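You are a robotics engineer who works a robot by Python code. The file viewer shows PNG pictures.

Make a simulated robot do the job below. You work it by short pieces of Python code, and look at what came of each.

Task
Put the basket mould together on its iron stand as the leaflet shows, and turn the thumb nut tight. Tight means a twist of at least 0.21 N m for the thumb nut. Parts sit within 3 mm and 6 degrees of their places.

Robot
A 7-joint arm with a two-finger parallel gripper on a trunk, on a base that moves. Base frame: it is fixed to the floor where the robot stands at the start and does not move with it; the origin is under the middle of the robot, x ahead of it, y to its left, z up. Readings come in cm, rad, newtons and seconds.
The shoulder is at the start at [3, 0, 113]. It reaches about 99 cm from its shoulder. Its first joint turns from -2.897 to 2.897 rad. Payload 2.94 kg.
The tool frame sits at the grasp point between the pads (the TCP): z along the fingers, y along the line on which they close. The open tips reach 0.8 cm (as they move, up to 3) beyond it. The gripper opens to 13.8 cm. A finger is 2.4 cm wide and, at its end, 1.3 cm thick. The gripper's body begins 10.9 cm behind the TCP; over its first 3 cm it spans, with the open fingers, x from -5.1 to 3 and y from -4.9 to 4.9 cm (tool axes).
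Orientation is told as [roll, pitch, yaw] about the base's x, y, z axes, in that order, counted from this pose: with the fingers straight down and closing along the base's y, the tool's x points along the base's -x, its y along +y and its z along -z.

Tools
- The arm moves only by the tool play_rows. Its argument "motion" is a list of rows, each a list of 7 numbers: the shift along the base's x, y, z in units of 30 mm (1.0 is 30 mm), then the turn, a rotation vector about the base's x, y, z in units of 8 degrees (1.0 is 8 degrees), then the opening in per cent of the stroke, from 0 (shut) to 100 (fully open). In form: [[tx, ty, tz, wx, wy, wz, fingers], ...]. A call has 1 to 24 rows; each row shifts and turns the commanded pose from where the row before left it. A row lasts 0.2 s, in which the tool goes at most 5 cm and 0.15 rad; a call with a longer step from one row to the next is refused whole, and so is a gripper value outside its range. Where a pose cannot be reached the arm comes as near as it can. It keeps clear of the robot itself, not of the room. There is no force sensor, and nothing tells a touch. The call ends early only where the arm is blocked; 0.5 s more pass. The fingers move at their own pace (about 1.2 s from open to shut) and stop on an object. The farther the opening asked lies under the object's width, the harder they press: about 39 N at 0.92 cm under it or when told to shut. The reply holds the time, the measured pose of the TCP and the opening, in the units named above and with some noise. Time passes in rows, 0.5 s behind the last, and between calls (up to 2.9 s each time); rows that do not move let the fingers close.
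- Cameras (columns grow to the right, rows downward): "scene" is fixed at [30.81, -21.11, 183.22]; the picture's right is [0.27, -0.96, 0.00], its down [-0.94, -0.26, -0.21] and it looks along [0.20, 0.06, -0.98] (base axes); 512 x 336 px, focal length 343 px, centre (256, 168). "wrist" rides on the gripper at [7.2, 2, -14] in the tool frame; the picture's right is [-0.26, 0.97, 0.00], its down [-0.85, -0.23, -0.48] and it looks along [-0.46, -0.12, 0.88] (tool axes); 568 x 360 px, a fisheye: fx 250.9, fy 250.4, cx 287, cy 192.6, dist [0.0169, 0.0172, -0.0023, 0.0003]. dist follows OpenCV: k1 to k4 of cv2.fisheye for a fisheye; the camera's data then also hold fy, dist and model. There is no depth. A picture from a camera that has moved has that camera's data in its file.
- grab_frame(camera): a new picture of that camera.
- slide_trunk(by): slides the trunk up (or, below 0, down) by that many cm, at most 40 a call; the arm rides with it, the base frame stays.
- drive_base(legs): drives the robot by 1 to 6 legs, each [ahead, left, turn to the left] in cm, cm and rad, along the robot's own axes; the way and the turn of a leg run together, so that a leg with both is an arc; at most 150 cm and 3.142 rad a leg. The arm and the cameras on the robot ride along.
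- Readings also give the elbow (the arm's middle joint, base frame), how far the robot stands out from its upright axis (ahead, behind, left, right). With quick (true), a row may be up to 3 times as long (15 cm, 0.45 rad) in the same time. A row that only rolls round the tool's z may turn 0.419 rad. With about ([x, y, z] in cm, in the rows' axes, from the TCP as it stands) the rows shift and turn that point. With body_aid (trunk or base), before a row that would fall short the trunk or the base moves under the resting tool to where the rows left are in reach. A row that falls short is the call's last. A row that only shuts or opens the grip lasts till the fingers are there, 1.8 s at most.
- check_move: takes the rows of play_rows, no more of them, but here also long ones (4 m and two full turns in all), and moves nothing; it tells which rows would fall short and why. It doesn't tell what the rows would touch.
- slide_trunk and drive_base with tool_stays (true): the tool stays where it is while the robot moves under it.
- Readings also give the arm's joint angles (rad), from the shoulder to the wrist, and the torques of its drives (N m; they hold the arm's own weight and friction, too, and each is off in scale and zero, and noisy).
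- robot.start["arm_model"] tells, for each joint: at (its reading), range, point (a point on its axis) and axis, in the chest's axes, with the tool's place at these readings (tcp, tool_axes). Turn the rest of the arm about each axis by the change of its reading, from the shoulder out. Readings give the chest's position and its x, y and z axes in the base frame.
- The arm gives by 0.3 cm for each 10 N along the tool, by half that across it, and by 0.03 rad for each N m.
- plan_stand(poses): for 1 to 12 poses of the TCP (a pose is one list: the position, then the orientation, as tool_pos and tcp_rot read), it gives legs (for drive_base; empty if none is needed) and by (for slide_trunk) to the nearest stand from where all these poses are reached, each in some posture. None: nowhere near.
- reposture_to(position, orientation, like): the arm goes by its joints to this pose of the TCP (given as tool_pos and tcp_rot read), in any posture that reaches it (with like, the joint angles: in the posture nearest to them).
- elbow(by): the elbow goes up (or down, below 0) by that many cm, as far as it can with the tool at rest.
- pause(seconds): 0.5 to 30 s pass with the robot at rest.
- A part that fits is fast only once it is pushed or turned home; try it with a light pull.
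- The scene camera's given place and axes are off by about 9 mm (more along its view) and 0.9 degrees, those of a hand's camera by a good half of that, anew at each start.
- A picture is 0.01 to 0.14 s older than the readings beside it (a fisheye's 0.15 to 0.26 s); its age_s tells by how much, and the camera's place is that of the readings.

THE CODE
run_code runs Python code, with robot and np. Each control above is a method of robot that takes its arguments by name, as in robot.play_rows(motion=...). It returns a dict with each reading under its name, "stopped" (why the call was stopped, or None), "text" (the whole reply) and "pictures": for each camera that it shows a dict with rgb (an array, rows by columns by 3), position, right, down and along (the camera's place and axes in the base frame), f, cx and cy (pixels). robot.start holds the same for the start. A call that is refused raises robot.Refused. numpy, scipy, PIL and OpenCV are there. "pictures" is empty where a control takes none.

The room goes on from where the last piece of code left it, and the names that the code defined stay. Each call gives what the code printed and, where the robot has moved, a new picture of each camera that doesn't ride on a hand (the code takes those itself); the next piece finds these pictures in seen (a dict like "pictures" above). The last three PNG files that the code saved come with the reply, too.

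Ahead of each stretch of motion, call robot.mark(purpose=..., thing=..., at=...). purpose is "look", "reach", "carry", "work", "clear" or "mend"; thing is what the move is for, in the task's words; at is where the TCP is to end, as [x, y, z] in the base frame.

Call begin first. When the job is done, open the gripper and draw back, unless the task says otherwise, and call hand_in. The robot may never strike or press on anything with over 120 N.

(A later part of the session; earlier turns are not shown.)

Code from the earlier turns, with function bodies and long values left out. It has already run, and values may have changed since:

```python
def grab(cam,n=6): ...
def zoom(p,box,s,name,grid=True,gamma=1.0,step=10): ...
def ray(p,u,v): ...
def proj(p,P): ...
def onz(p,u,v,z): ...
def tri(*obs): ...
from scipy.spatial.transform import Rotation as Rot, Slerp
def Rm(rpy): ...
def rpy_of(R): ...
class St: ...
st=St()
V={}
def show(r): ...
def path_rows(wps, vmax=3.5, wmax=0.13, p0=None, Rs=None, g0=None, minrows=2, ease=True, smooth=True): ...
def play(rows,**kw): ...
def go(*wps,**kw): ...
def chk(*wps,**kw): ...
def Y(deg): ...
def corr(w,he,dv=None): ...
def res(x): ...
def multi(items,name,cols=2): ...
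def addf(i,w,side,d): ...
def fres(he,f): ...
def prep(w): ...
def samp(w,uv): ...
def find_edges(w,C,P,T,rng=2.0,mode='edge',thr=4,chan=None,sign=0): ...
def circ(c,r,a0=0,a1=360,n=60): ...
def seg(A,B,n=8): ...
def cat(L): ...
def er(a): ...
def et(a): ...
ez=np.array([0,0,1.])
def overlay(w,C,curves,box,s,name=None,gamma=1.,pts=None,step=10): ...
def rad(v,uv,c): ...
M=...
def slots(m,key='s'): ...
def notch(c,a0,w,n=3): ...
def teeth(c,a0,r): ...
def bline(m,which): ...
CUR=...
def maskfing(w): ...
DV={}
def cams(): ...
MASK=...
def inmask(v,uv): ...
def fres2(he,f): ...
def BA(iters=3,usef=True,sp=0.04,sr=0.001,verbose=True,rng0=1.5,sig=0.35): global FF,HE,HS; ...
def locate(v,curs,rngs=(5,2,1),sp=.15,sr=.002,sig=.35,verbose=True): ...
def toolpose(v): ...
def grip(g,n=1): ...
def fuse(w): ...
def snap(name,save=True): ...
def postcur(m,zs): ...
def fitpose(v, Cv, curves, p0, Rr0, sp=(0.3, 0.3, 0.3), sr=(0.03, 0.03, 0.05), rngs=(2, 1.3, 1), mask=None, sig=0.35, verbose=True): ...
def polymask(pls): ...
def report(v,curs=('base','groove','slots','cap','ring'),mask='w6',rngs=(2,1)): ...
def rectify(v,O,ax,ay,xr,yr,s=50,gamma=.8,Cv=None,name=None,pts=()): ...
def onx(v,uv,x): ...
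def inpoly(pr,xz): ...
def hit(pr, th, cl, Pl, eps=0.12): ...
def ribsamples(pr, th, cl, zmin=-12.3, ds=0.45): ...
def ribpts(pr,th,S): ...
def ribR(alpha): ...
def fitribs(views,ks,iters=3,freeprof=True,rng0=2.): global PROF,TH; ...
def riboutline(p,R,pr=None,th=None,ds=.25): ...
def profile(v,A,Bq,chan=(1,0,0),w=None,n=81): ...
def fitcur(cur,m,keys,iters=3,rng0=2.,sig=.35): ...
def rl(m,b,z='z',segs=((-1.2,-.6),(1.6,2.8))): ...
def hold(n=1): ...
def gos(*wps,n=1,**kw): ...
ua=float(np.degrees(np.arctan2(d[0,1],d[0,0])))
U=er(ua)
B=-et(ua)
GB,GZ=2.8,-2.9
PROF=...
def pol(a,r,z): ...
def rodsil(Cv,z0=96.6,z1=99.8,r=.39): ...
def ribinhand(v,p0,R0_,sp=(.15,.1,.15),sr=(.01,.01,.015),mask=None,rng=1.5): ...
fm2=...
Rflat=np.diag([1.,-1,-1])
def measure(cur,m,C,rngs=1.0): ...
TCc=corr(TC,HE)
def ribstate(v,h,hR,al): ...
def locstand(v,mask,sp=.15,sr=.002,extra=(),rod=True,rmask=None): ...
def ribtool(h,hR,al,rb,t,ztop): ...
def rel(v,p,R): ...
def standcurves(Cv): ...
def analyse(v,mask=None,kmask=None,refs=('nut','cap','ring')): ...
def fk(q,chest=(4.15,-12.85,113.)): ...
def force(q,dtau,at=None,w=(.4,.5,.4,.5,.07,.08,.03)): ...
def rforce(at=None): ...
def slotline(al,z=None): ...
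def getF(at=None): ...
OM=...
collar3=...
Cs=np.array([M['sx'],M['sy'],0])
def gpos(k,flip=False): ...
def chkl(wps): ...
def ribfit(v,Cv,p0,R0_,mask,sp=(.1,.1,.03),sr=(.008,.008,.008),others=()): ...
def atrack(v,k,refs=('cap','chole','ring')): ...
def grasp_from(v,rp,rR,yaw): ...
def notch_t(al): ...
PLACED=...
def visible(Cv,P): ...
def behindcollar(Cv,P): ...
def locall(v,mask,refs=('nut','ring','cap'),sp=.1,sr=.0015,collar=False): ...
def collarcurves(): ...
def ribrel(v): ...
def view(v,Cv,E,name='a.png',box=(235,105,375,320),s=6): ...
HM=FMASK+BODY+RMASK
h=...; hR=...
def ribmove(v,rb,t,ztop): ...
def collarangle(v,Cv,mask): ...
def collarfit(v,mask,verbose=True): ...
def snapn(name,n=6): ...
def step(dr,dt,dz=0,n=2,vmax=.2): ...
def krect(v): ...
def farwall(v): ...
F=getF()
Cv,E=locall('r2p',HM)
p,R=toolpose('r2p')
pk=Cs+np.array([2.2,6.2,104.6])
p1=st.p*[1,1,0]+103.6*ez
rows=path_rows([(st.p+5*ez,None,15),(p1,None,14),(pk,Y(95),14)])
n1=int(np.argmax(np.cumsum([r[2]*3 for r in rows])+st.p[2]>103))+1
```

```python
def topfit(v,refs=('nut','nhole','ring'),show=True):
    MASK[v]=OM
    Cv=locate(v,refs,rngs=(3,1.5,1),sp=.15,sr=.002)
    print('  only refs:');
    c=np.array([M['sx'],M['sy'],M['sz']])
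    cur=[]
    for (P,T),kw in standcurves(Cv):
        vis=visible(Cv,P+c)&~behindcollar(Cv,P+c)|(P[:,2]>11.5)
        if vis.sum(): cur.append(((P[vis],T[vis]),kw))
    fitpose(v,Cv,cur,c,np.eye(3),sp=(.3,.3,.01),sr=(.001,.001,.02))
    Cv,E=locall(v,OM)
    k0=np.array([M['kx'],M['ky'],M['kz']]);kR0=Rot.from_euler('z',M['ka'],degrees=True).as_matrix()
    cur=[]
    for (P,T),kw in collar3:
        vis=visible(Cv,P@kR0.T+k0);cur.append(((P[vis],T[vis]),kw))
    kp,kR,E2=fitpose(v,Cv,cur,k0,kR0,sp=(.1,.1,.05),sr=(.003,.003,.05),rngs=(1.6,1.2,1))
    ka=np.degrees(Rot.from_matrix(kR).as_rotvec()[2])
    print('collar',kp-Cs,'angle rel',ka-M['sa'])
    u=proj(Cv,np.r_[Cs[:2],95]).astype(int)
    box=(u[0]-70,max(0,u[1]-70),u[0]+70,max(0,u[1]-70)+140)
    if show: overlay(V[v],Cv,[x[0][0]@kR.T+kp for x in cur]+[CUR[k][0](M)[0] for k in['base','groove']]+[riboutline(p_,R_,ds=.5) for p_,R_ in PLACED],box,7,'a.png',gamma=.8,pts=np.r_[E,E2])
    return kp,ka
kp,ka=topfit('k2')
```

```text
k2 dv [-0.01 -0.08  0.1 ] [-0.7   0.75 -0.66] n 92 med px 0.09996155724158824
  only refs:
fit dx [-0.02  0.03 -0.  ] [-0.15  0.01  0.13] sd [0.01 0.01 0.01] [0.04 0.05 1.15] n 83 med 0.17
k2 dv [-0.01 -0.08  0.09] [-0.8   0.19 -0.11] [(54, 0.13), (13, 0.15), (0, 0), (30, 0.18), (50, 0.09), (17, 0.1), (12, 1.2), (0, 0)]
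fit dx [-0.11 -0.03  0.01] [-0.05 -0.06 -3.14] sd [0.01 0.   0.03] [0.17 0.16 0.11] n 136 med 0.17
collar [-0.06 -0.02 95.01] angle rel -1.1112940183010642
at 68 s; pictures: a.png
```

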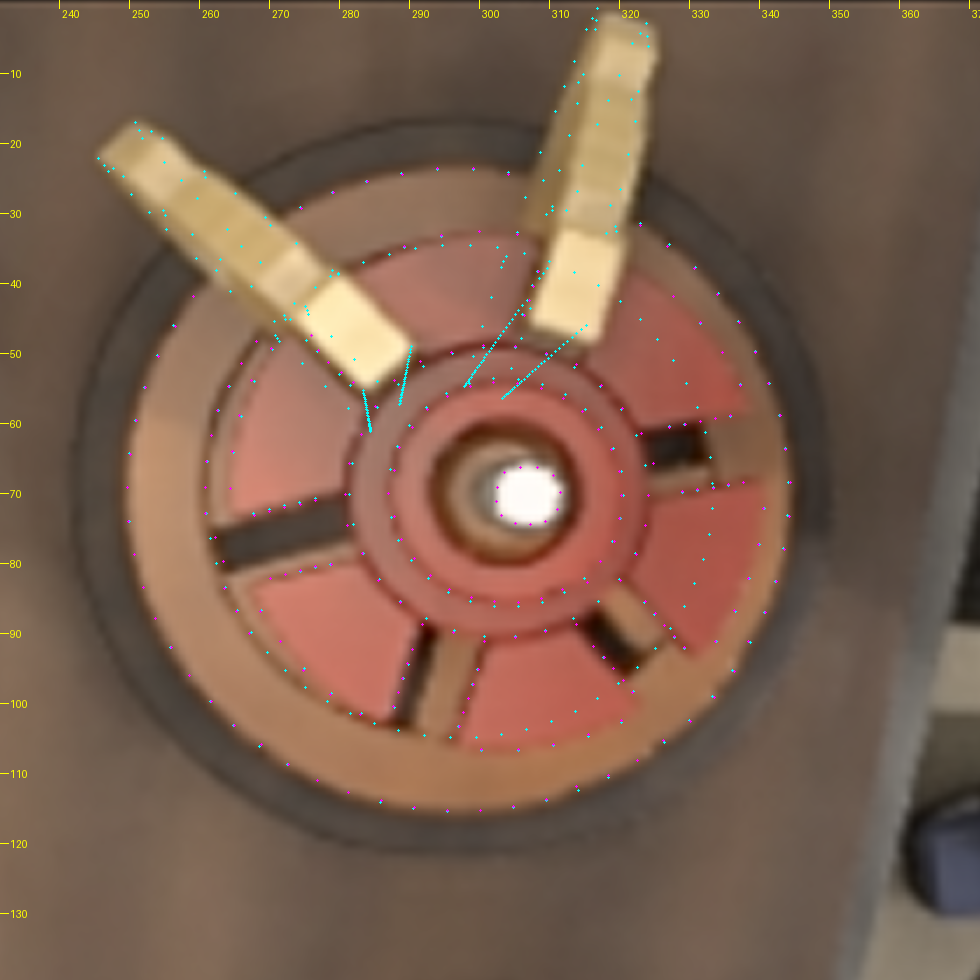

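```python
M['kx'],M['ky'],M['ka']=float(kp[0]),float(kp[1]),float(ka)
for v in V:
    if v.startswith('r2') or v.startswith('r1'): print(v,V[v]['cp'],np.round(rpy_of(V[v]['cR']),3),DV.get(v,np.zeros(3))[:3])
print(gpos(0),gpos(1),U,B,GZ,Rflat,h,hR, fm2)
for a in (183.8,123.8,63.8,3.8): print(a,notch_t(a))
print(HM); print(OM); print(PROF)
```

```text
r1a [48.49 -6.29 99.6 ] [0.   0.   1.27] [0.03 0.07 0.06]
r1b [48.31 -6.55 92.42] [0.   0.   1.27] [0.06 0.05 0.02]
r1c [48.31 -6.55 92.42] [0.   0.   1.27] [0. 0. 0.]
r1d [ 39.78 -36.73  96.4 ] [0.   0.   1.11] [ 0.01 -0.05 -0.02]
r1dk [ 39.78 -36.73  96.4 ] [0.   0.   1.11] [ 0.03 -0.04 -0.03]
r1e [ 40.1  -36.14  96.28] [0.  0.  1.1] [-0.05 -0.04 -0.04]
r1f [ 40.52 -35.13  96.2 ] [0.  0.  1.1] [ 0.05 -0.06 -0.08]
r1g [ 40.1  -35.98  96.2 ] [0.  0.  1.1] [ 0.04  0.08 -0.05]
r1h [ 40.32 -35.36  96.2 ] [0.  0.  1.1] [0.02 0.03 0.05]
r1i [ 40.14 -35.89  96.2 ] [0.  0.  1.1] [-0.02 -0.05 -0.  ]
r1j [ 40.41 -35.35  96.2 ] [0.  0.  1.1] [ 0.01 -0.01 -0.01]
r1k [ 40.76 -34.7   96.  ] [0.  0.  1.1] [ 0.04  0.05 -0.04]
r1l [ 40.63 -34.85  95.45] [0.  0.  1.1] [0.01 0.01 0.05]
r1m [ 40.64 -34.82  93.8 ] [0.  0.  1.1] [ 0.02 -0.02  0.09]
r2a [51.87 -7.74 99.5 ] [0.   0.   1.27] [0.01 0.03 0.14]
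r2b [51.99 -7.72 92.49] [0.   0.   1.27] [0.05 0.05 0.01]
r2c [51.99 -7.72 92.49] [0.   0.   1.27] [0. 0. 0.]
r2d [ 46.56 -35.71  95.93] [-0.01  0.    2.15] [0.07 0.04 0.08]
r2e [ 46.08 -35.09  95.79] [-0.02  0.    2.15] [0.03 0.09 0.05]
r2f [ 46.43 -35.44  95.79] [-0.02  0.    2.15] [0.05 0.07 0.06]
r2g [ 46.14 -34.96  95.79] [-0.02  0.    2.15] [0.04 0.03 0.08]
r2h [ 46.09 -35.    95.79] [-0.02  0.    2.15] [0.07 0.05 0.08]
r2i [ 46.32 -35.35  95.79] [-0.02  0.    2.15] [0.04 0.05 0.01]
r2j [ 46.24 -35.26  95.79] [-0.02  0.    2.15] [-0.07  0.01  0.08]
r2k [ 46.07 -34.95  95.79] [-0.02  0.    2.15] [-0.02  0.04 -0.02]
r2l [ 46.17 -35.32  95.79] [-0.02  0.    2.15] [0.13 0.   0.08]
r2m [ 46.02 -35.06  95.79] [-0.02  0.    2.15] [0.08 0.01 0.03]
r2n [ 45.4  -34.49  95.57] [-0.02  0.    2.15] [ 0.11  0.08 -0.02]
r2o [ 45.42 -34.47  94.42] [-0.02  0.    2.15] [0.11 0.09 0.18]
r2p [ 45.46 -34.45  93.37] [-0.02  0.    2.15] [0.1  0.12 0.03]
[48.38 -6.36 92.5 ] [51.97 -7.54 92.5 ] [ 0.96 -0.3   0.  ] [-0.3  -0.96 -0.  ] -2.9 [[ 1.  0.  0.]
 [ 0. -1.  0.]
 [ 0.  0. -1.]] [-2.8  -0.04 -2.98] [[ 1.   -0.01  0.  ]
 [-0.01 -1.   -0.01]
 [ 0.    0.01 -1.  ]] <function polymask.<locals>.<lambda> at 0x7f76c95b3e20>
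183.8 -0.04587520223484331
123.8 -0.0005051039335422502
63.8 -0.018635842303035527
3.8 -0.08213667897382987
[[(257, 158), (276, 150), (284, 208), (283, 254), (274, 254), (268, 243), (277, 268), (262, 300), (240, 345), (160, 345), (195, 280), (219, 225), (238, 180)], [(289, 148), (309, 143), (332, 160), (336, 190), (351, 205), (352, 225), (425, 320), (365, 320), (320, 258), (316, 246), (307, 246), (293, 200)], [(0, 345), (150, 338), (405, 308), (520, 283), (568, 320), (568, 360), (0, 360)], [(268, 113), (283, 109), (297, 148), (312, 251), (294, 255), (272, 150)]]
[[(245, 158), (271, 152), (281, 188), (270, 260), (262, 300), (240, 345), (160, 345), (205, 225), (229, 178)], [(297, 143), (320, 141), (365, 200), (425, 320), (365, 320), (315, 240)], [(0, 345), (150, 338), (405, 308), (520, 283), (568, 320), (568, 360), (0, 360)]]
[[  0.   -14.1 ]
 [  0.     0.  ]
 [  1.2    0.  ]
 [  1.32  -0.38]
 [  1.39  -1.32]
 [  1.98  -1.34]
 [  2.58  -1.88]
 [  3.17  -2.47]
 [  3.91  -3.67]
 [  4.    -4.53]
 [  4.85  -4.57]
 [  5.22  -5.33]
 [  5.76  -6.45]
 [  5.81  -7.25]
 [  5.97  -8.44]
 [  5.62  -9.34]
 [  5.08 -11.03]
 [  4.43 -11.73]
 [  3.65 -12.36]
 [  2.5  -12.6 ]
 [  2.5  -14.1 ]]
at 68 s; pictures: none, as the robot has not moved
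```

```python
k=2;yw=ua+90
g=gpos(k)+[-.04,-.15,0]
robot.mark(purpose='reach',thing='rib 3',at=g.tolist())
gos((g+[-1,-1.5,8.2],Y(yw+2),14),(g+7*ez,Y(yw),14),n=1)
snapn('r3a');rp,rR,hh,hhR=atrack('r3a',k);g2=grasp_from('r3a',rp,rR,yw);print(g,g2)
Cv=cams()['r3a'];_=overlay(V['r3a'],Cv,[riboutline(rp,rR,ds=.4)],(220,90,380,300),5,'a.png',gamma=.8)
```

```text
t 70.0 pos [55.83, -8.65, 99.52] rot [0.0, 0.0, 1.272] grip 1.97 stopped None
  q [-0.281, 0.449, -0.257, 1.747, 0.134, 0.963, -1.297] tau [0.25, -15.56, -0.69, -8.55, 0.06, 0.05, -0.19] chest [4.12, -12.76, 113.1]
  cmd [55.6  -8.78 99.5 ] [0.0, 0.0, 1.27] err [0.23 0.13 0.02] [0.0, -0.0, 0.0022]
r3a dv [0.   0.03 0.01] [-0.08 -0.19 -1.29] n 93 med px 0.09259546854201905
fit dx [0.02 0.01 0.01] [-0.05  0.35  0.03] sd [0.01 0.02 0.03] [0.21 0.12 0.19] n 62 med 0.1
vis-cmd [0.19 0.07 0.13] rib in tool [-2.84  0.14  4.33] [-0.25  0.01 -0.54]
[55.6  -8.78 92.5 ] [55.47 -8.7  92.37]
at 70 s; pictures: scene, a.png
```

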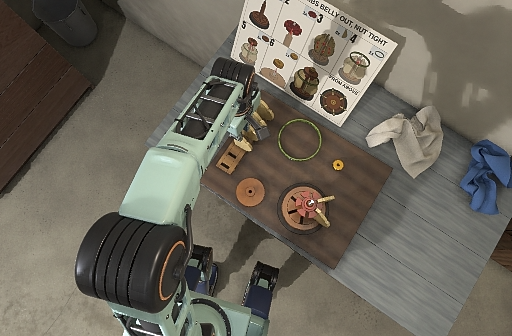

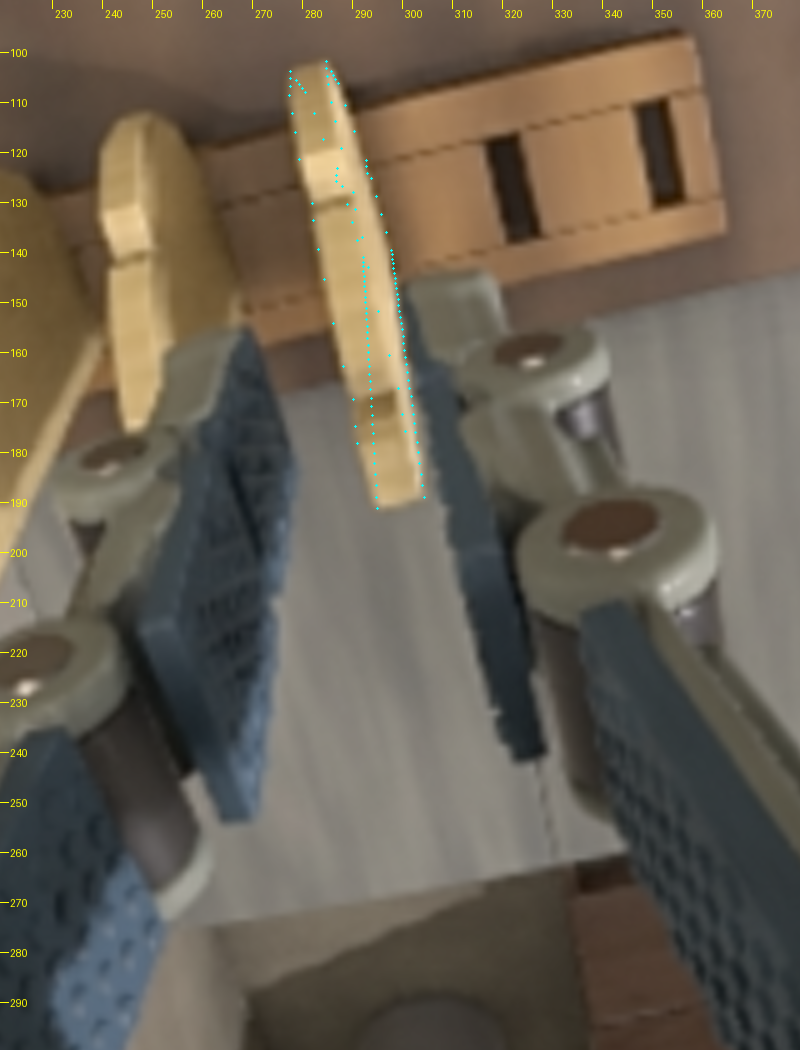

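```python
g3=(g2*.7+g*.3)
gos((g3,Y(yw),14),n=1,vmax=3)
snapn('r3b');rp,rR,hh,hhR=atrack('r3b',k);print(grasp_from('r3b',rp,rR,yw))
```

```text
t 71.2 pos [55.68, -8.71, 92.42] rot [0.002, 0.002, 1.272] grip 1.97 stopped None
  q [-0.276, 0.559, -0.251, 1.815, 0.185, 0.796, -1.337] tau [0.02, -16.84, -0.98, -7.66, 0.04, -0.02, -0.14] chest [4.12, -12.76, 113.1]
  cmd [55.51 -8.73 92.41] [0.0, 0.0, 1.27] err [0.17 0.02 0.01] [-0.0013, 0.0025, 0.0022]
r3b dv [0.04 0.05 0.37] [-0.58 -1.19  0.36] n 77 med px 0.12816306732832922
fit dx [-0.02 -0.01 -0.  ] [-0.05 -0.04 -0.39] sd [0.01 0.02 0.03] [0.18 0.09 0.09] n 87 med 0.1
vis-cmd [0.08 0.06 0.39] rib in tool [-2.82 -0.02 -2.49] [ 0.12 -0.16 -0.06]
[55.54 -8.7  92.09]
at 71 s; pictures: scene
```

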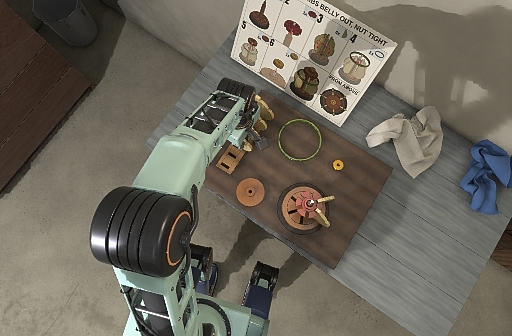

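```python
snapn('r3b');DV.pop('r3b',None);rp,rR,hh,hhR=atrack('r3b',k)
if abs(hh[1])<.08:
    grip(0)
    play(hold(1))
    snapn('r3c');h,hR,E=ribinhand('r3c',hh*[1,0,1]+[0,-.03,0],Rflat,sp=(.1,.05,.15),sr=(.012,.01,.012),mask=fm2)
    print(h,np.degrees(Rot.from_matrix(hR@Rflat.T).as_rotvec()))
    _=overlay(V['r3c'],TCc,[riboutline(h,hR,ds=.4)],(250,100,340,270),7,'a.png',gamma=.75,pts=E)
```

```text
r3b dv [0.04 0.05 0.37] [-0.58 -1.19  0.37] n 77 med px 0.11330889431363138
fit dx [-0.02 -0.01 -0.  ] [-0.04 -0.04 -0.39] sd [0.01 0.02 0.03] [0.18 0.09 0.09] n 87 med 0.09
vis-cmd [0.08 0.06 0.39] rib in tool [-2.82 -0.02 -2.49] [ 0.12 -0.17 -0.05]
t 72.0 pos [55.69, -8.7, 92.42] rot [0.002, 0.0, 1.272] grip 0.78 stopped None
  q [-0.276, 0.557, -0.251, 1.815, 0.185, 0.794, -1.337] tau [-0.18, -16.4, -1.08, -7.84, -0.02, 0.07, -0.13] chest [4.12, -12.76, 113.1]
  cmd [55.51 -8.73 92.41] [0.0, 0.0, 1.27] err [0.18 0.03 0.01] [0.0006, 0.0019, 0.0022]
t 72.3 pos [55.69, -8.7, 92.42] rot [0.002, 0.0, 1.272] grip 0.78 stopped None
  q [-0.276, 0.557, -0.251, 1.815, 0.185, 0.794, -1.337] tau [-0.14, -16.47, -1.05, -7.88, -0.01, 0.07, -0.14] chest [4.12, -12.76, 113.1]
  cmd [55.51 -8.73 92.41] [0.0, 0.0, 1.27] err [0.18 0.03 0.01] [0.0006, 0.0019, 0.0022]
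fit dx [-0.1   0.06 -0.13] [ 0.25  0.14 -0.44] sd [0.06 0.02 0.11] [0.12 0.37 0.23] n 47 med 0.14
[-2.92  0.03 -2.62] [ 0.25  0.14 -0.44]
at 72 s; pictures: scene, a.png
```

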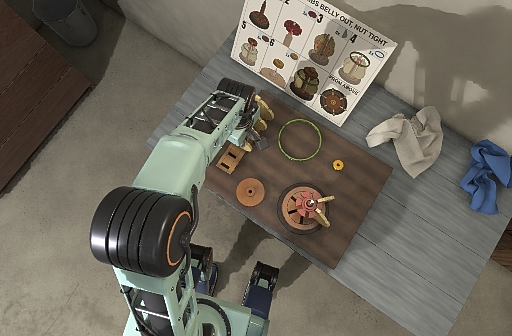

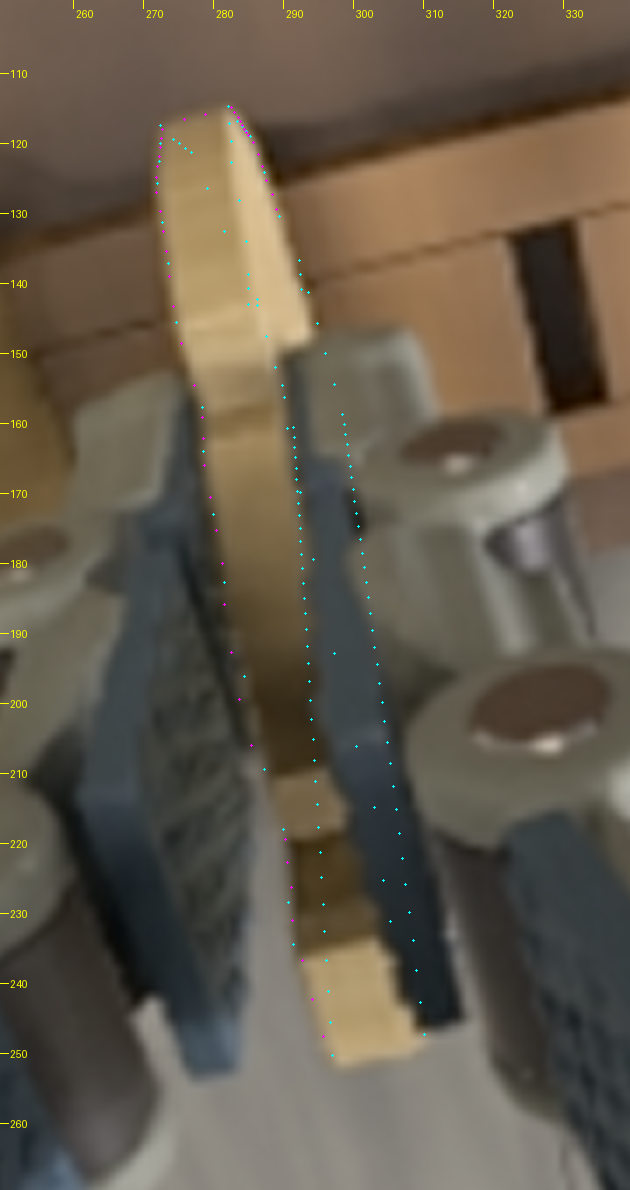

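```python
h2_,hR2_=np.array([-2.8,-0.04,-2.98]),None
h,hR,E=ribinhand('r3c',np.array([-2.82,-.02,-2.88]),Rflat,sp=(.05,.05,.04),sr=(.012,.005,.012),mask=fm2)
print(h,np.degrees(Rot.from_matrix(hR@Rflat.T).as_rotvec()))
for v in ('r1c','r2c','r2d','r2n'):
    a,b,_=ribinhand(v,np.array([-2.82,-.02,-2.92]),Rflat,sp=(.05,.05,.04),sr=(.012,.005,.012),mask=fm2);print(v,a,np.degrees(Rot.from_matrix(b@Rflat.T).as_rotvec()))
multi([zoom(V[v],(255,105,335,265),6,None,gamma=.75) for v in('r1c','r2c','r3c')],'a.png',3)
al=M['sa']+180
pt,Rt=ribtool(h,hR,al,3.8,-.15,M['sz']+14+.6);print(pt,rpy_of(Rt))
chkl([(st.p+2.7*ez,st.R),(st.p+7*B+4.9*ez,st.R),(pol(al-35,12,97.4),Y(30)),(pt,Rt)])
```

```text
fit dx [-0.03  0.08  0.  ] [ 0.34 -0.08 -0.37] sd [0.03 0.01 0.03] [0.11 0.18 0.22] n 49 med 0.13
[-2.85  0.06 -2.88] [ 0.34 -0.08 -0.37]
fit dx [0.07 0.08 0.01] [0.51 0.31 0.05] sd [0.03 0.01 0.04] [0.11 0.22 0.24] n 46 med 0.13
r1c [-2.75  0.06 -2.91] [0.51 0.31 0.05]
fit dx [-0.01 -0.03 -0.03] [-0.7   0.15 -0.27] sd [0.03 0.01 0.03] [0.11 0.18 0.22] n 49 med 0.12
r2c [-2.83 -0.05 -2.95] [-0.7   0.15 -0.27]
fit dx [-0.02 -0.02 -0.03] [-0.71  0.2  -0.57] sd [0.03 0.01 0.03] [0.12 0.18 0.22] n 50 med 0.11
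r2d [-2.84 -0.04 -2.95] [-0.71  0.2  -0.57]
fit dx [-0.02 -0.   -0.03] [-0.45  0.18 -0.52] sd [0.03 0.01 0.03] [0.12 0.18 0.23] n 51 med 0.13
r2n [-2.84 -0.02 -2.95] [-0.45  0.18 -0.52]
[ 36.22 -30.62  96.05] [0.01 0.   0.06]
every row is in reach
at 72 s; pictures: scene, a.png
```

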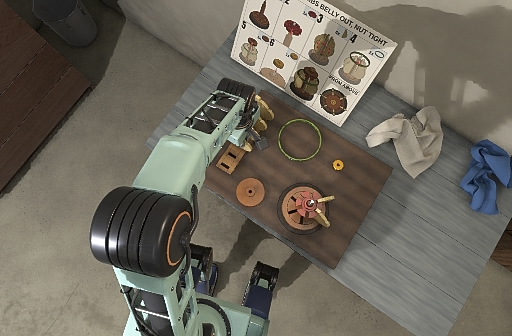

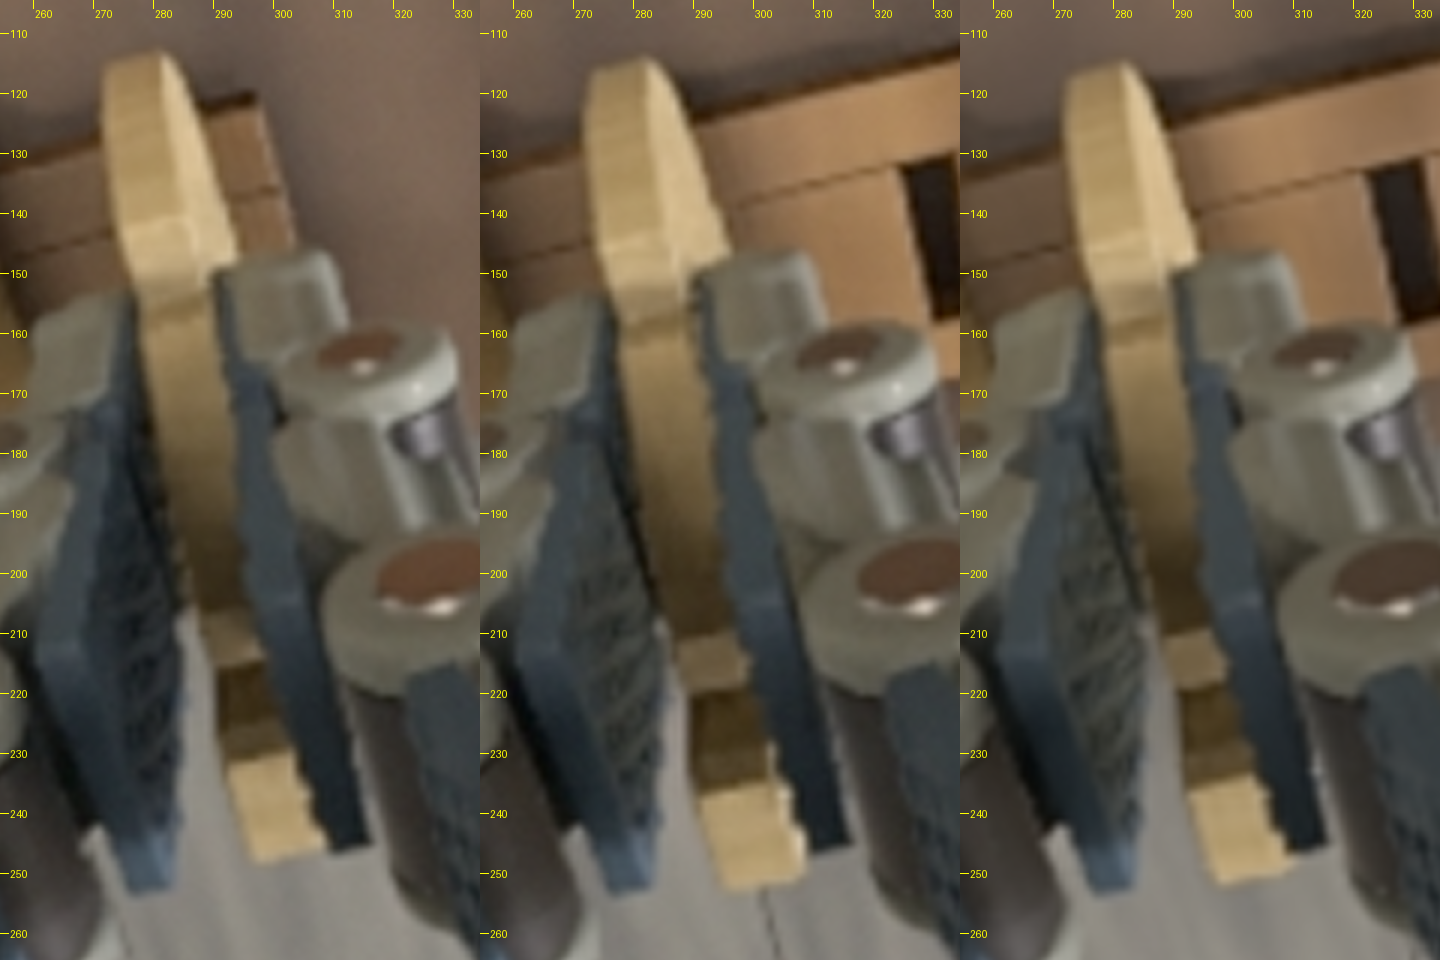

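```python
pt,Rt=ribtool(h,hR,al,3.55,notch_t(al)-.09,M['sz']+14+.6)
pt=pt-np.array([.05,.03,0])
robot.mark(purpose='carry',thing='rib 3',at=pt.tolist())
p0=st.p.copy()
rows=path_rows([(p0+2.7*ez,None,0)],vmax=1.6,ease=False)
rows+=path_rows([(p0+4*B-2*U+4.9*ez,Y(68),0),(pol(al-50,13.5,97.4),Y(32),0),(pol(al-15,11,97.0),Y(10),0),(pt+2*er(al)+.2*ez,Rt,0)],p0=p0+2.7*ez,vmax=3.5)
rows+=path_rows([(pt,Rt,0)],p0=pt+2*er(al)+.2*ez,Rs=Rt,vmax=.8,ease=False)
play(rows+hold(3))
TAU0=np.array(st.last['joint torques'])
snapn('r3d');Cv,E=locall('r3d',HM);ribrel('r3d');_=view('r3d',Cv,E)
a,b,_=ribinhand('r3d',h,hR,sp=(.05,.05,.04),sr=(.012,.005,.012),mask=fm2)
```

```text
t 76.6 pos [36.42, -30.64, 96.11] rot [0.011, -0.002, 0.065] grip 0.78 stopped None
  q [-0.01, 0.201, -0.611, 2.276, 0.19, 0.714, -0.798] tau [-0.21, -9.0, -0.82, -7.53, -0.02, 0.17, -0.11] chest [4.12, -12.76, 113.1]
  cmd [ 36.42 -30.65  96.05] [0.006, 0.001, 0.059] err [0.   0.01 0.06] [0.0052, -0.0031, 0.0057]
r3d dv [ 0.03  0.05 -0.06] [0.54 0.33 0.73] [(26, 0.18), (12, 0.18), (0, 0), (0, 0), (24, 0.19), (40, 0.18), (8, 0.46), (12, 0.14)]
 back@notch [ 3.56 -0.13] notch t -0.05  foot back [ 3.53 -0.17  0.7 ] front t -0.16 rot [-0.27  0.17  0.28] ztop 99.03
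fit dx [ 0.02 -0.    0.03] [-0.11 -0.12 -0.15] sd [0.03 0.01 0.03] [0.12 0.18 0.24] n 48 med 0.12
at 77 s; pictures: scene, a.png
```

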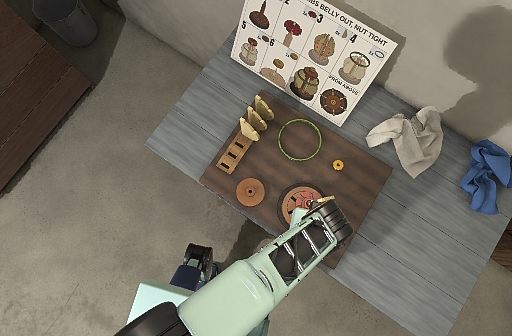

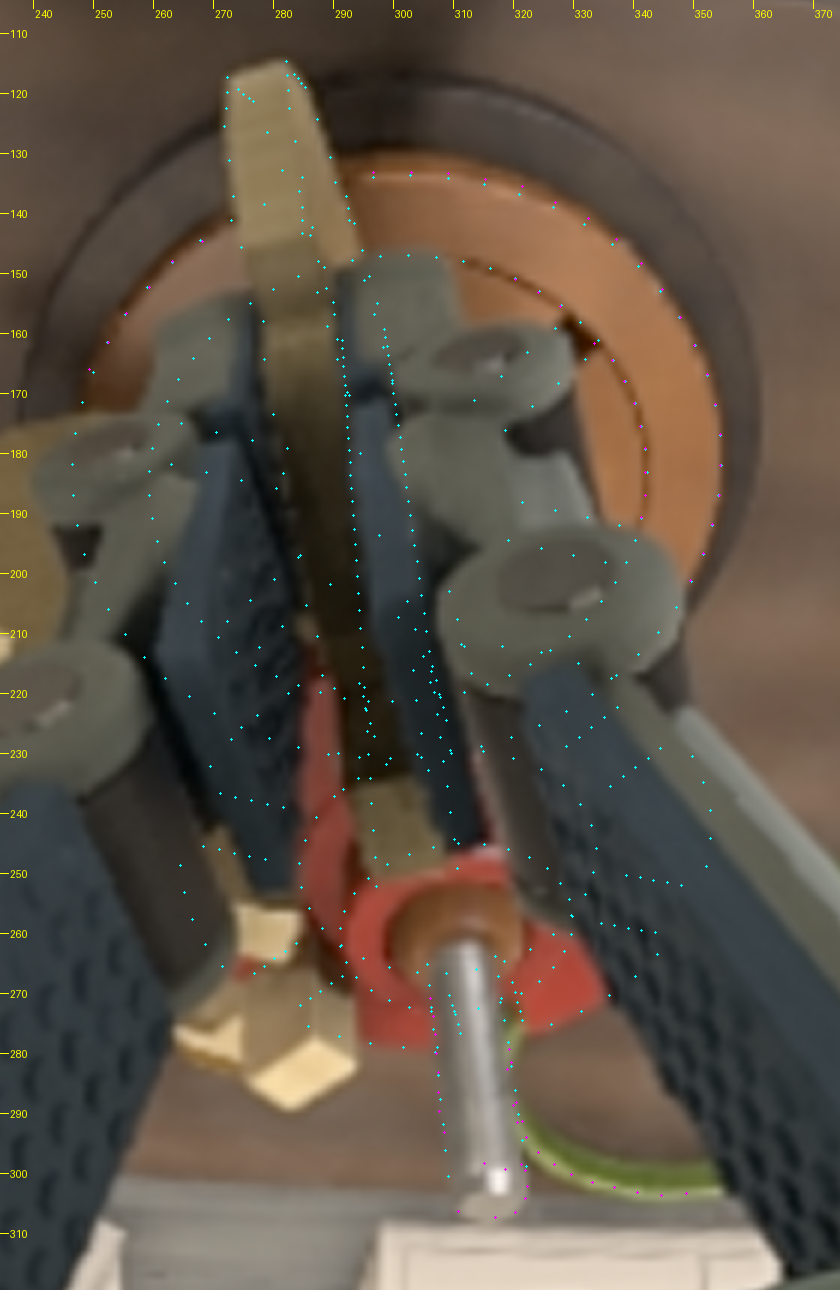

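```python
step(-.72,0,0,n=2,vmax=.25);F=getF()
snapn('r3e');Cv,E=locall('r3e',HM);ribrel('r3e');_=view('r3e',Cv,E)
```

```text
t 77.7 pos [36.99, -30.45, 96.12] rot [0.014, 0.006, 0.064] grip 0.78 stopped None
  q [-0.068, 0.225, -0.665, 2.258, 0.22, 0.73, -0.812] tau [-0.96, -10.36, 0.15, -10.18, 0.96, -1.3, -0.13] chest [4.04, -12.86, 113.06]
  cmd [ 37.14 -30.6   96.05] [0.006, 0.001, 0.059] err [-0.15  0.15  0.07] [0.0077, 0.005, 0.0047]
  force r,t,z [-7.39  0.43 -0.71]
r3e dv [-0.07 -0.07 -0.02] [1.03 0.54 0.59] [(25, 0.24), (14, 0.16), (0, 0), (1, 0.43), (25, 0.12), (40, 0.2), (10, 0.46), (11, 0.14)]
 back@notch [ 3.07 -0.27] notch t -0.05  foot back [ 3.11 -0.35  0.65] front t -0.34 rot [-0.49 -0.25  0.23] ztop 98.97
at 78 s; pictures: scene, a.png
```

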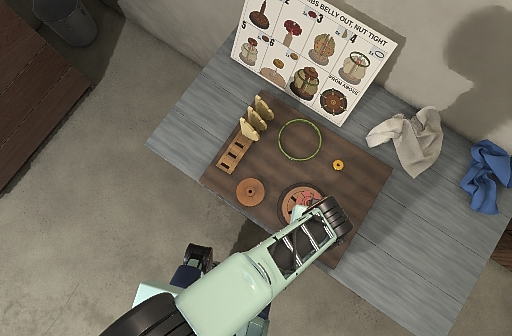

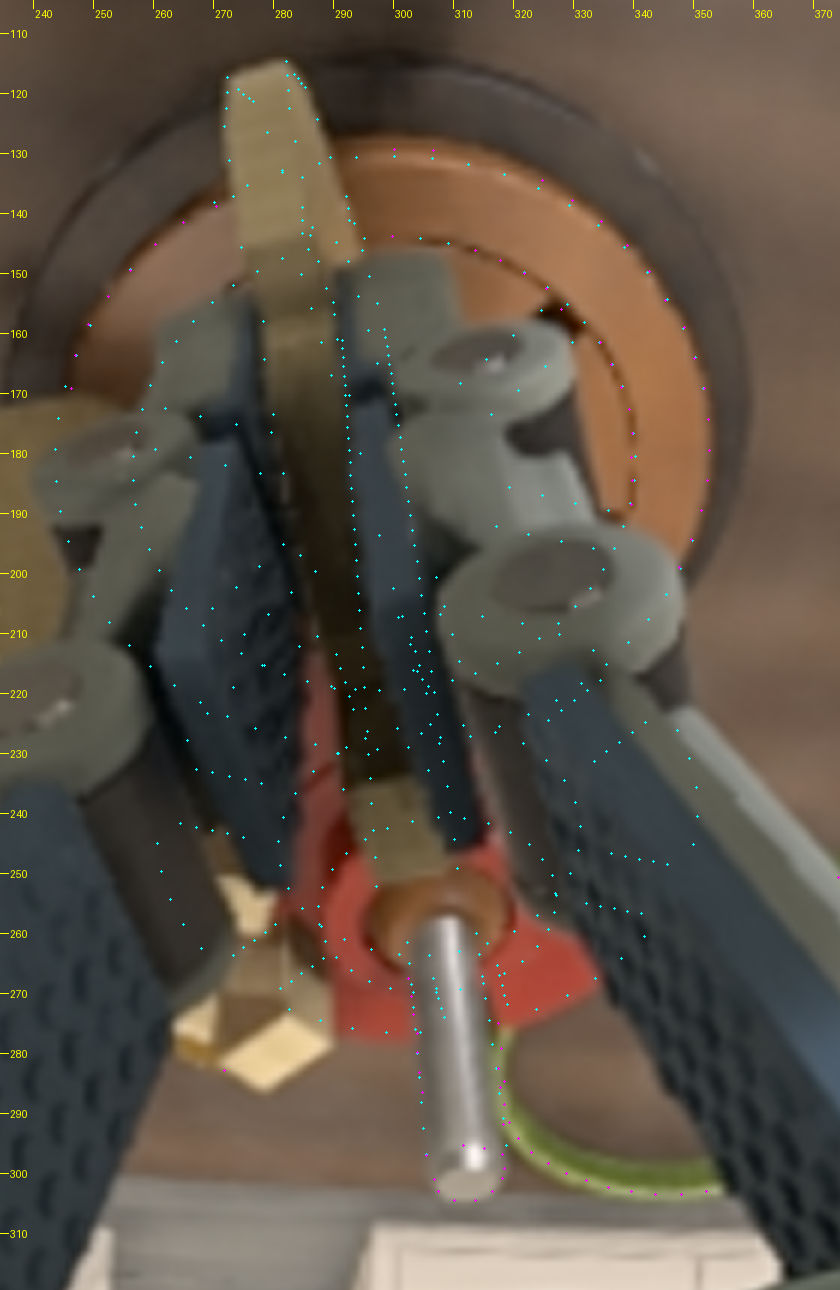

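```python
robot.mark(purpose='mend',thing='rib 3',at=(st.p+.33*er(al)+.1*et(al)).tolist())
step(.33,.1,0,n=2,vmax=.4);F=getF()
snapn('r3f');Cv,E=locall('r3f',HM);ribrel('r3f');print([farwall(v) for v in('r3d','r3e','r3f')])
multi([krect(v) for v in('r3d','r3e','r3f')],'a.png',3)
```

```text
t 78.4 pos [36.89, -30.63, 96.01] rot [0.011, 0.0, 0.063] grip 0.78 stopped None
  q [-0.065, 0.222, -0.665, 2.264, 0.22, 0.724, -0.817] tau [-0.53, -9.21, -0.74, -8.75, 0.24, -0.56, -0.06] chest [4.03, -12.79, 113.0]
  cmd [ 36.81 -30.73  96.05] [0.006, 0.001, 0.059] err [ 0.08  0.1  -0.04] [0.0051, -0.0011, 0.0037]
  force r,t,z [-2.84  1.01 -0.95]
r3f dv [ 0.02 -0.01  0.01] [2.01 0.19 1.11] [(26, 0.2), (18, 0.11), (1, 0.23), (0, 0), (24, 0.14), (40, 0.23), (8, 0.4), (14, 0.24)]
 back@notch [ 3.1  -0.17] notch t -0.05  foot back [ 3.1  -0.23  0.65] front t -0.22 rot [-0.38  0.04  0.3 ] ztop 98.98
[(np.float64(0.38), np.float64(-0.96)), (np.float64(0.18), np.float64(-0.99)), (np.float64(0.36), np.float64(-0.95))]
at 78 s; pictures: scene, a.png
```

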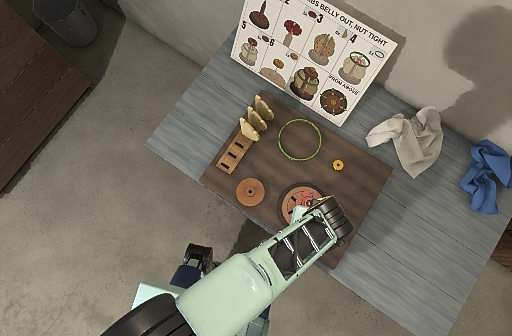

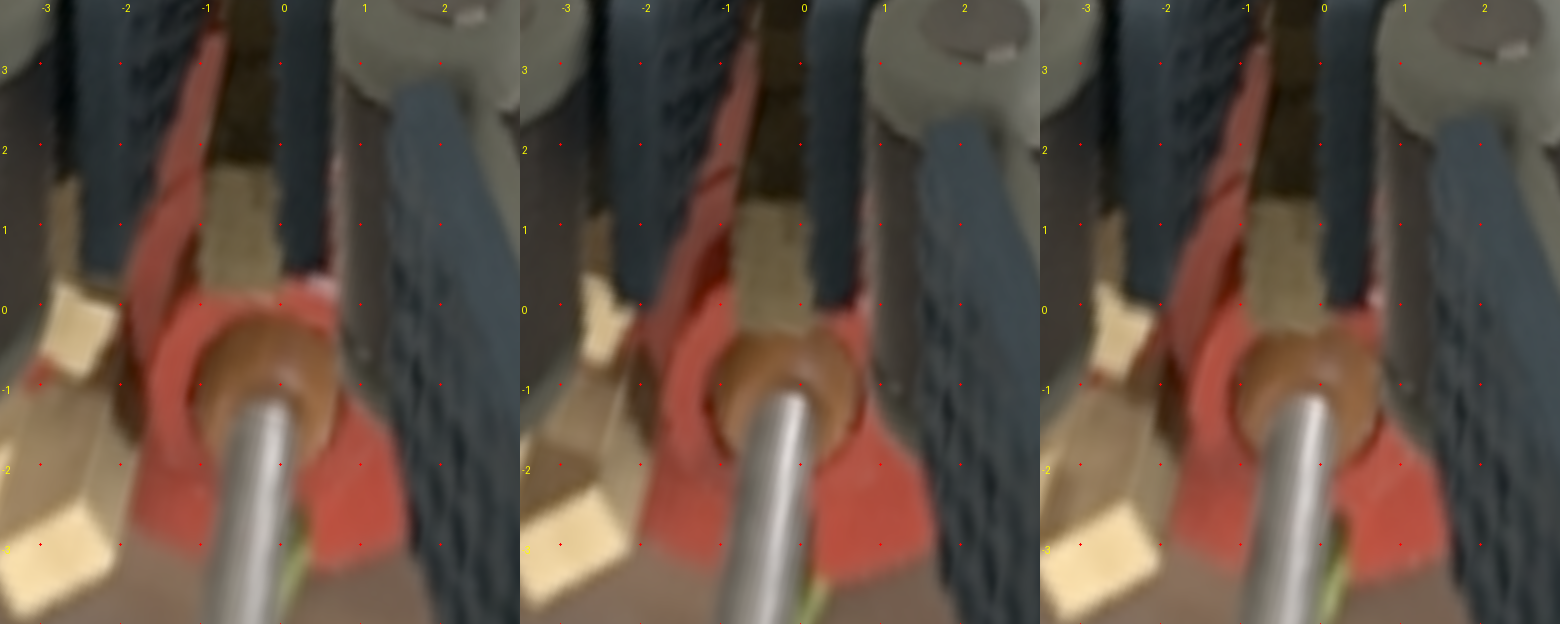

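```python
step(.2,0,0,n=0,vmax=.4)
step(0,.1,0,n=2,vmax=.4);F=getF()
snapn('r3g');Cv,E=locall('r3g',HM);ribrel('r3g');print([farwall(v) for v in('r3d','r3f','r3g')])
multi([krect(v) for v in('r3d','r3f','r3g')],'a.png',3)
```

```text
t 79.1 pos [36.85, -30.54, 96.13] rot [0.01, -0.001, 0.063] grip 0.78 stopped None
  q [-0.066, 0.213, -0.668, 2.269, 0.215, 0.721, -0.813] tau [-0.53, -9.08, -1.14, -7.14, -0.07, 0.08, -0.1] chest [4.06, -12.8, 113.0]
  cmd [ 36.61 -30.74  96.05] [0.006, 0.001, 0.059] err [0.24 0.2  0.08] [0.0042, -0.0022, 0.0037]
t 79.7 pos [36.81, -30.8, 96.21] rot [0.012, -0.001, 0.065] grip 0.78 stopped None
  q [-0.063, 0.215, -0.668, 2.267, 0.215, 0.723, -0.817] tau [-0.47, -9.2, -0.95, -7.21, -0.06, -0.02, -0.09] chest [4.05, -12.8, 113.0]
  cmd [ 36.62 -30.84  96.05] [0.006, 0.001, 0.059] err [0.19 0.04 0.16] [0.0062, -0.0021, 0.0057]
  force r,t,z [-0.33  0.54 -0.79]
r3g dv [-0.05 -0.01 -0.06] [0.87 0.35 0.24] [(22, 0.26), (15, 0.14), (1, 0.07), (0, 0), (23, 0.13), (40, 0.18), (10, 0.39), (13, 0.19)]
 back@notch [ 3.28 -0.07] notch t -0.05  foot back [ 3.25 -0.13  0.75] front t -0.12 rot [-0.34  0.16  0.27] ztop 99.08
[(np.float64(0.38), np.float64(-0.96)), (np.float64(0.36), np.float64(-0.95)), (np.float64(0.4), np.float64(-0.94))]
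at 80 s; pictures: scene, a.png
```

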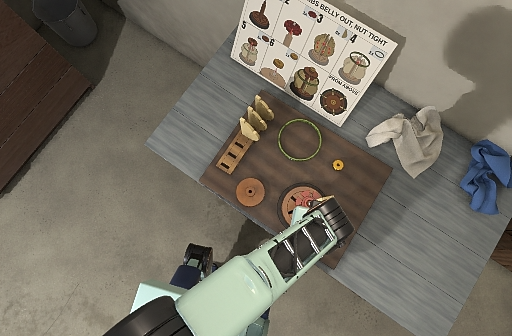

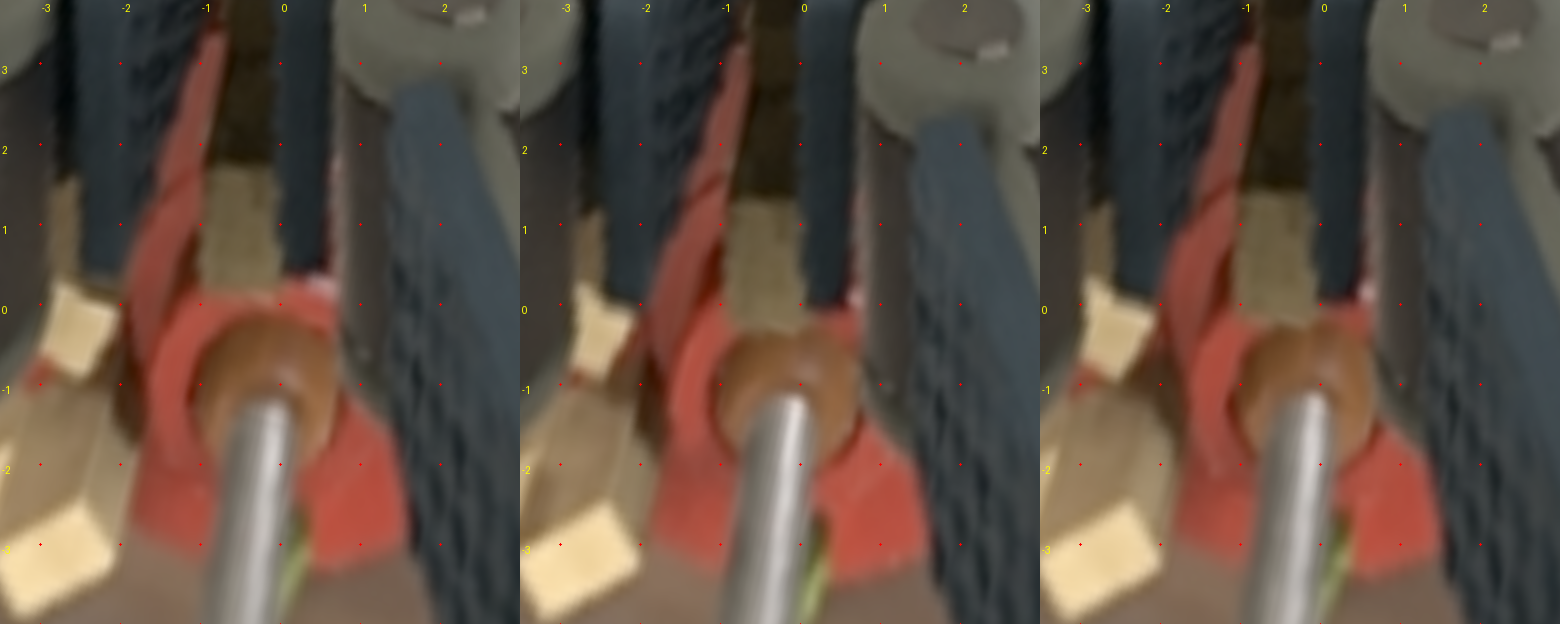

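```python
robot.mark(purpose='carry',thing='rib 3',at=(st.p-1.2*er(al)).tolist())
step(-.45,.04,0,n=2,vmax=.25);F=getF()
snapn('r3h');Cv,E=locall('r3h',HM);ribrel('r3h');print([farwall(v) for v in('r3g','r3h')])
multi([krect(v) for v in('r3g','r3h')],'a.png',2)
```

```text
t 80.6 pos [37.13, -30.79, 96.2] rot [0.012, -0.001, 0.065] grip 0.78 stopped None
  q [-0.059, 0.227, -0.663, 2.255, 0.223, 0.726, -0.819] tau [-0.22, -9.36, -0.97, -7.35, -0.02, -0.02, -0.1] chest [4.05, -12.8, 113.0]
  cmd [ 37.07 -30.85  96.05] [0.006, 0.001, 0.059] err [0.06 0.06 0.15] [0.0062, -0.0021, 0.0057]
  force r,t,z [-0.42  0.48 -0.24]
r3h dv [-0.02 -0.01 -0.01] [ 0.73 -0.08 -0.07] [(26, 0.29), (20, 0.13), (3, 0.23), (1, 0.39), (22, 0.12), (40, 0.19), (9, 0.39), (14, 0.23)]
 back@notch [ 2.89 -0.01] notch t -0.05  foot back [ 2.87 -0.06  0.7 ] front t -0.05 rot [-0.35  0.12  0.28] ztop 99.03
[(np.float64(0.4), np.float64(-0.94)), (np.float64(0.4), np.float64(-0.93))]
at 81 s; pictures: scene, a.png
```

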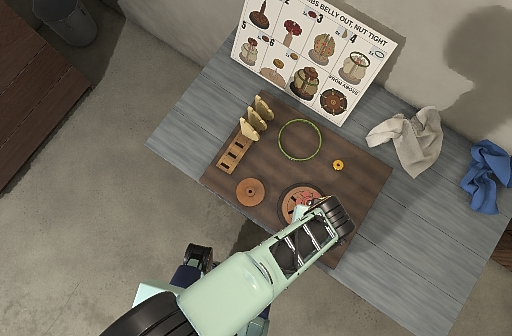

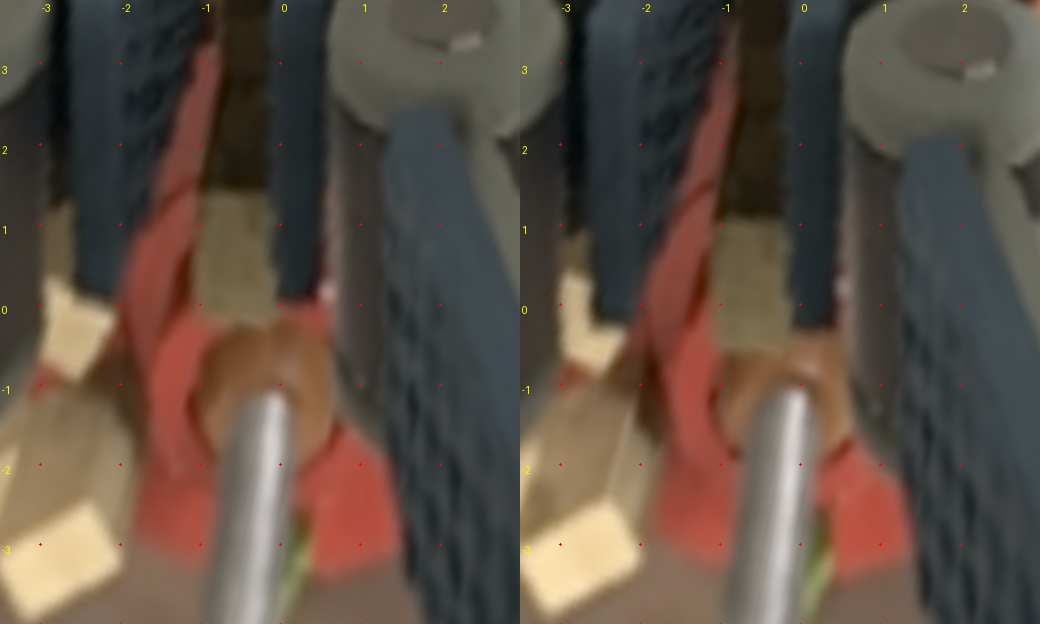

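```python
step(-.76,.03,-.35,n=2,vmax=.3);F=getF()
snapn('r3i');Cv,E=locall('r3i',HM);b,ft,zt=ribrel('r3i')
```

```text
t 81.7 pos [38.06, -30.79, 95.71] rot [0.011, -0.001, 0.065] grip 0.78 stopped None
  q [-0.054, 0.253, -0.649, 2.236, 0.244, 0.723, -0.826] tau [-0.17, -10.19, -1.1, -7.07, 0.04, -0.02, -0.17] chest [4.05, -12.8, 113.0]
  cmd [ 37.83 -30.83  95.7 ] [0.006, 0.001, 0.059] err [0.23 0.04 0.01] [0.0052, -0.0021, 0.0057]
  force r,t,z [-0.54  0.29  1.01]
r3i dv [-0.04 -0.11 -0.  ] [ 1.22 -0.24  0.16] [(27, 0.34), (23, 0.17), (6, 0.18), (2, 0.43), (24, 0.11), (40, 0.18), (8, 0.67), (14, 0.18)]
 back@notch [2.09 0.15] notch t -0.05  foot back [2.07 0.09 0.31] front t 0.10 rot [-0.35  0.12  0.3 ] ztop 98.64
at 82 s; pictures: scene
```

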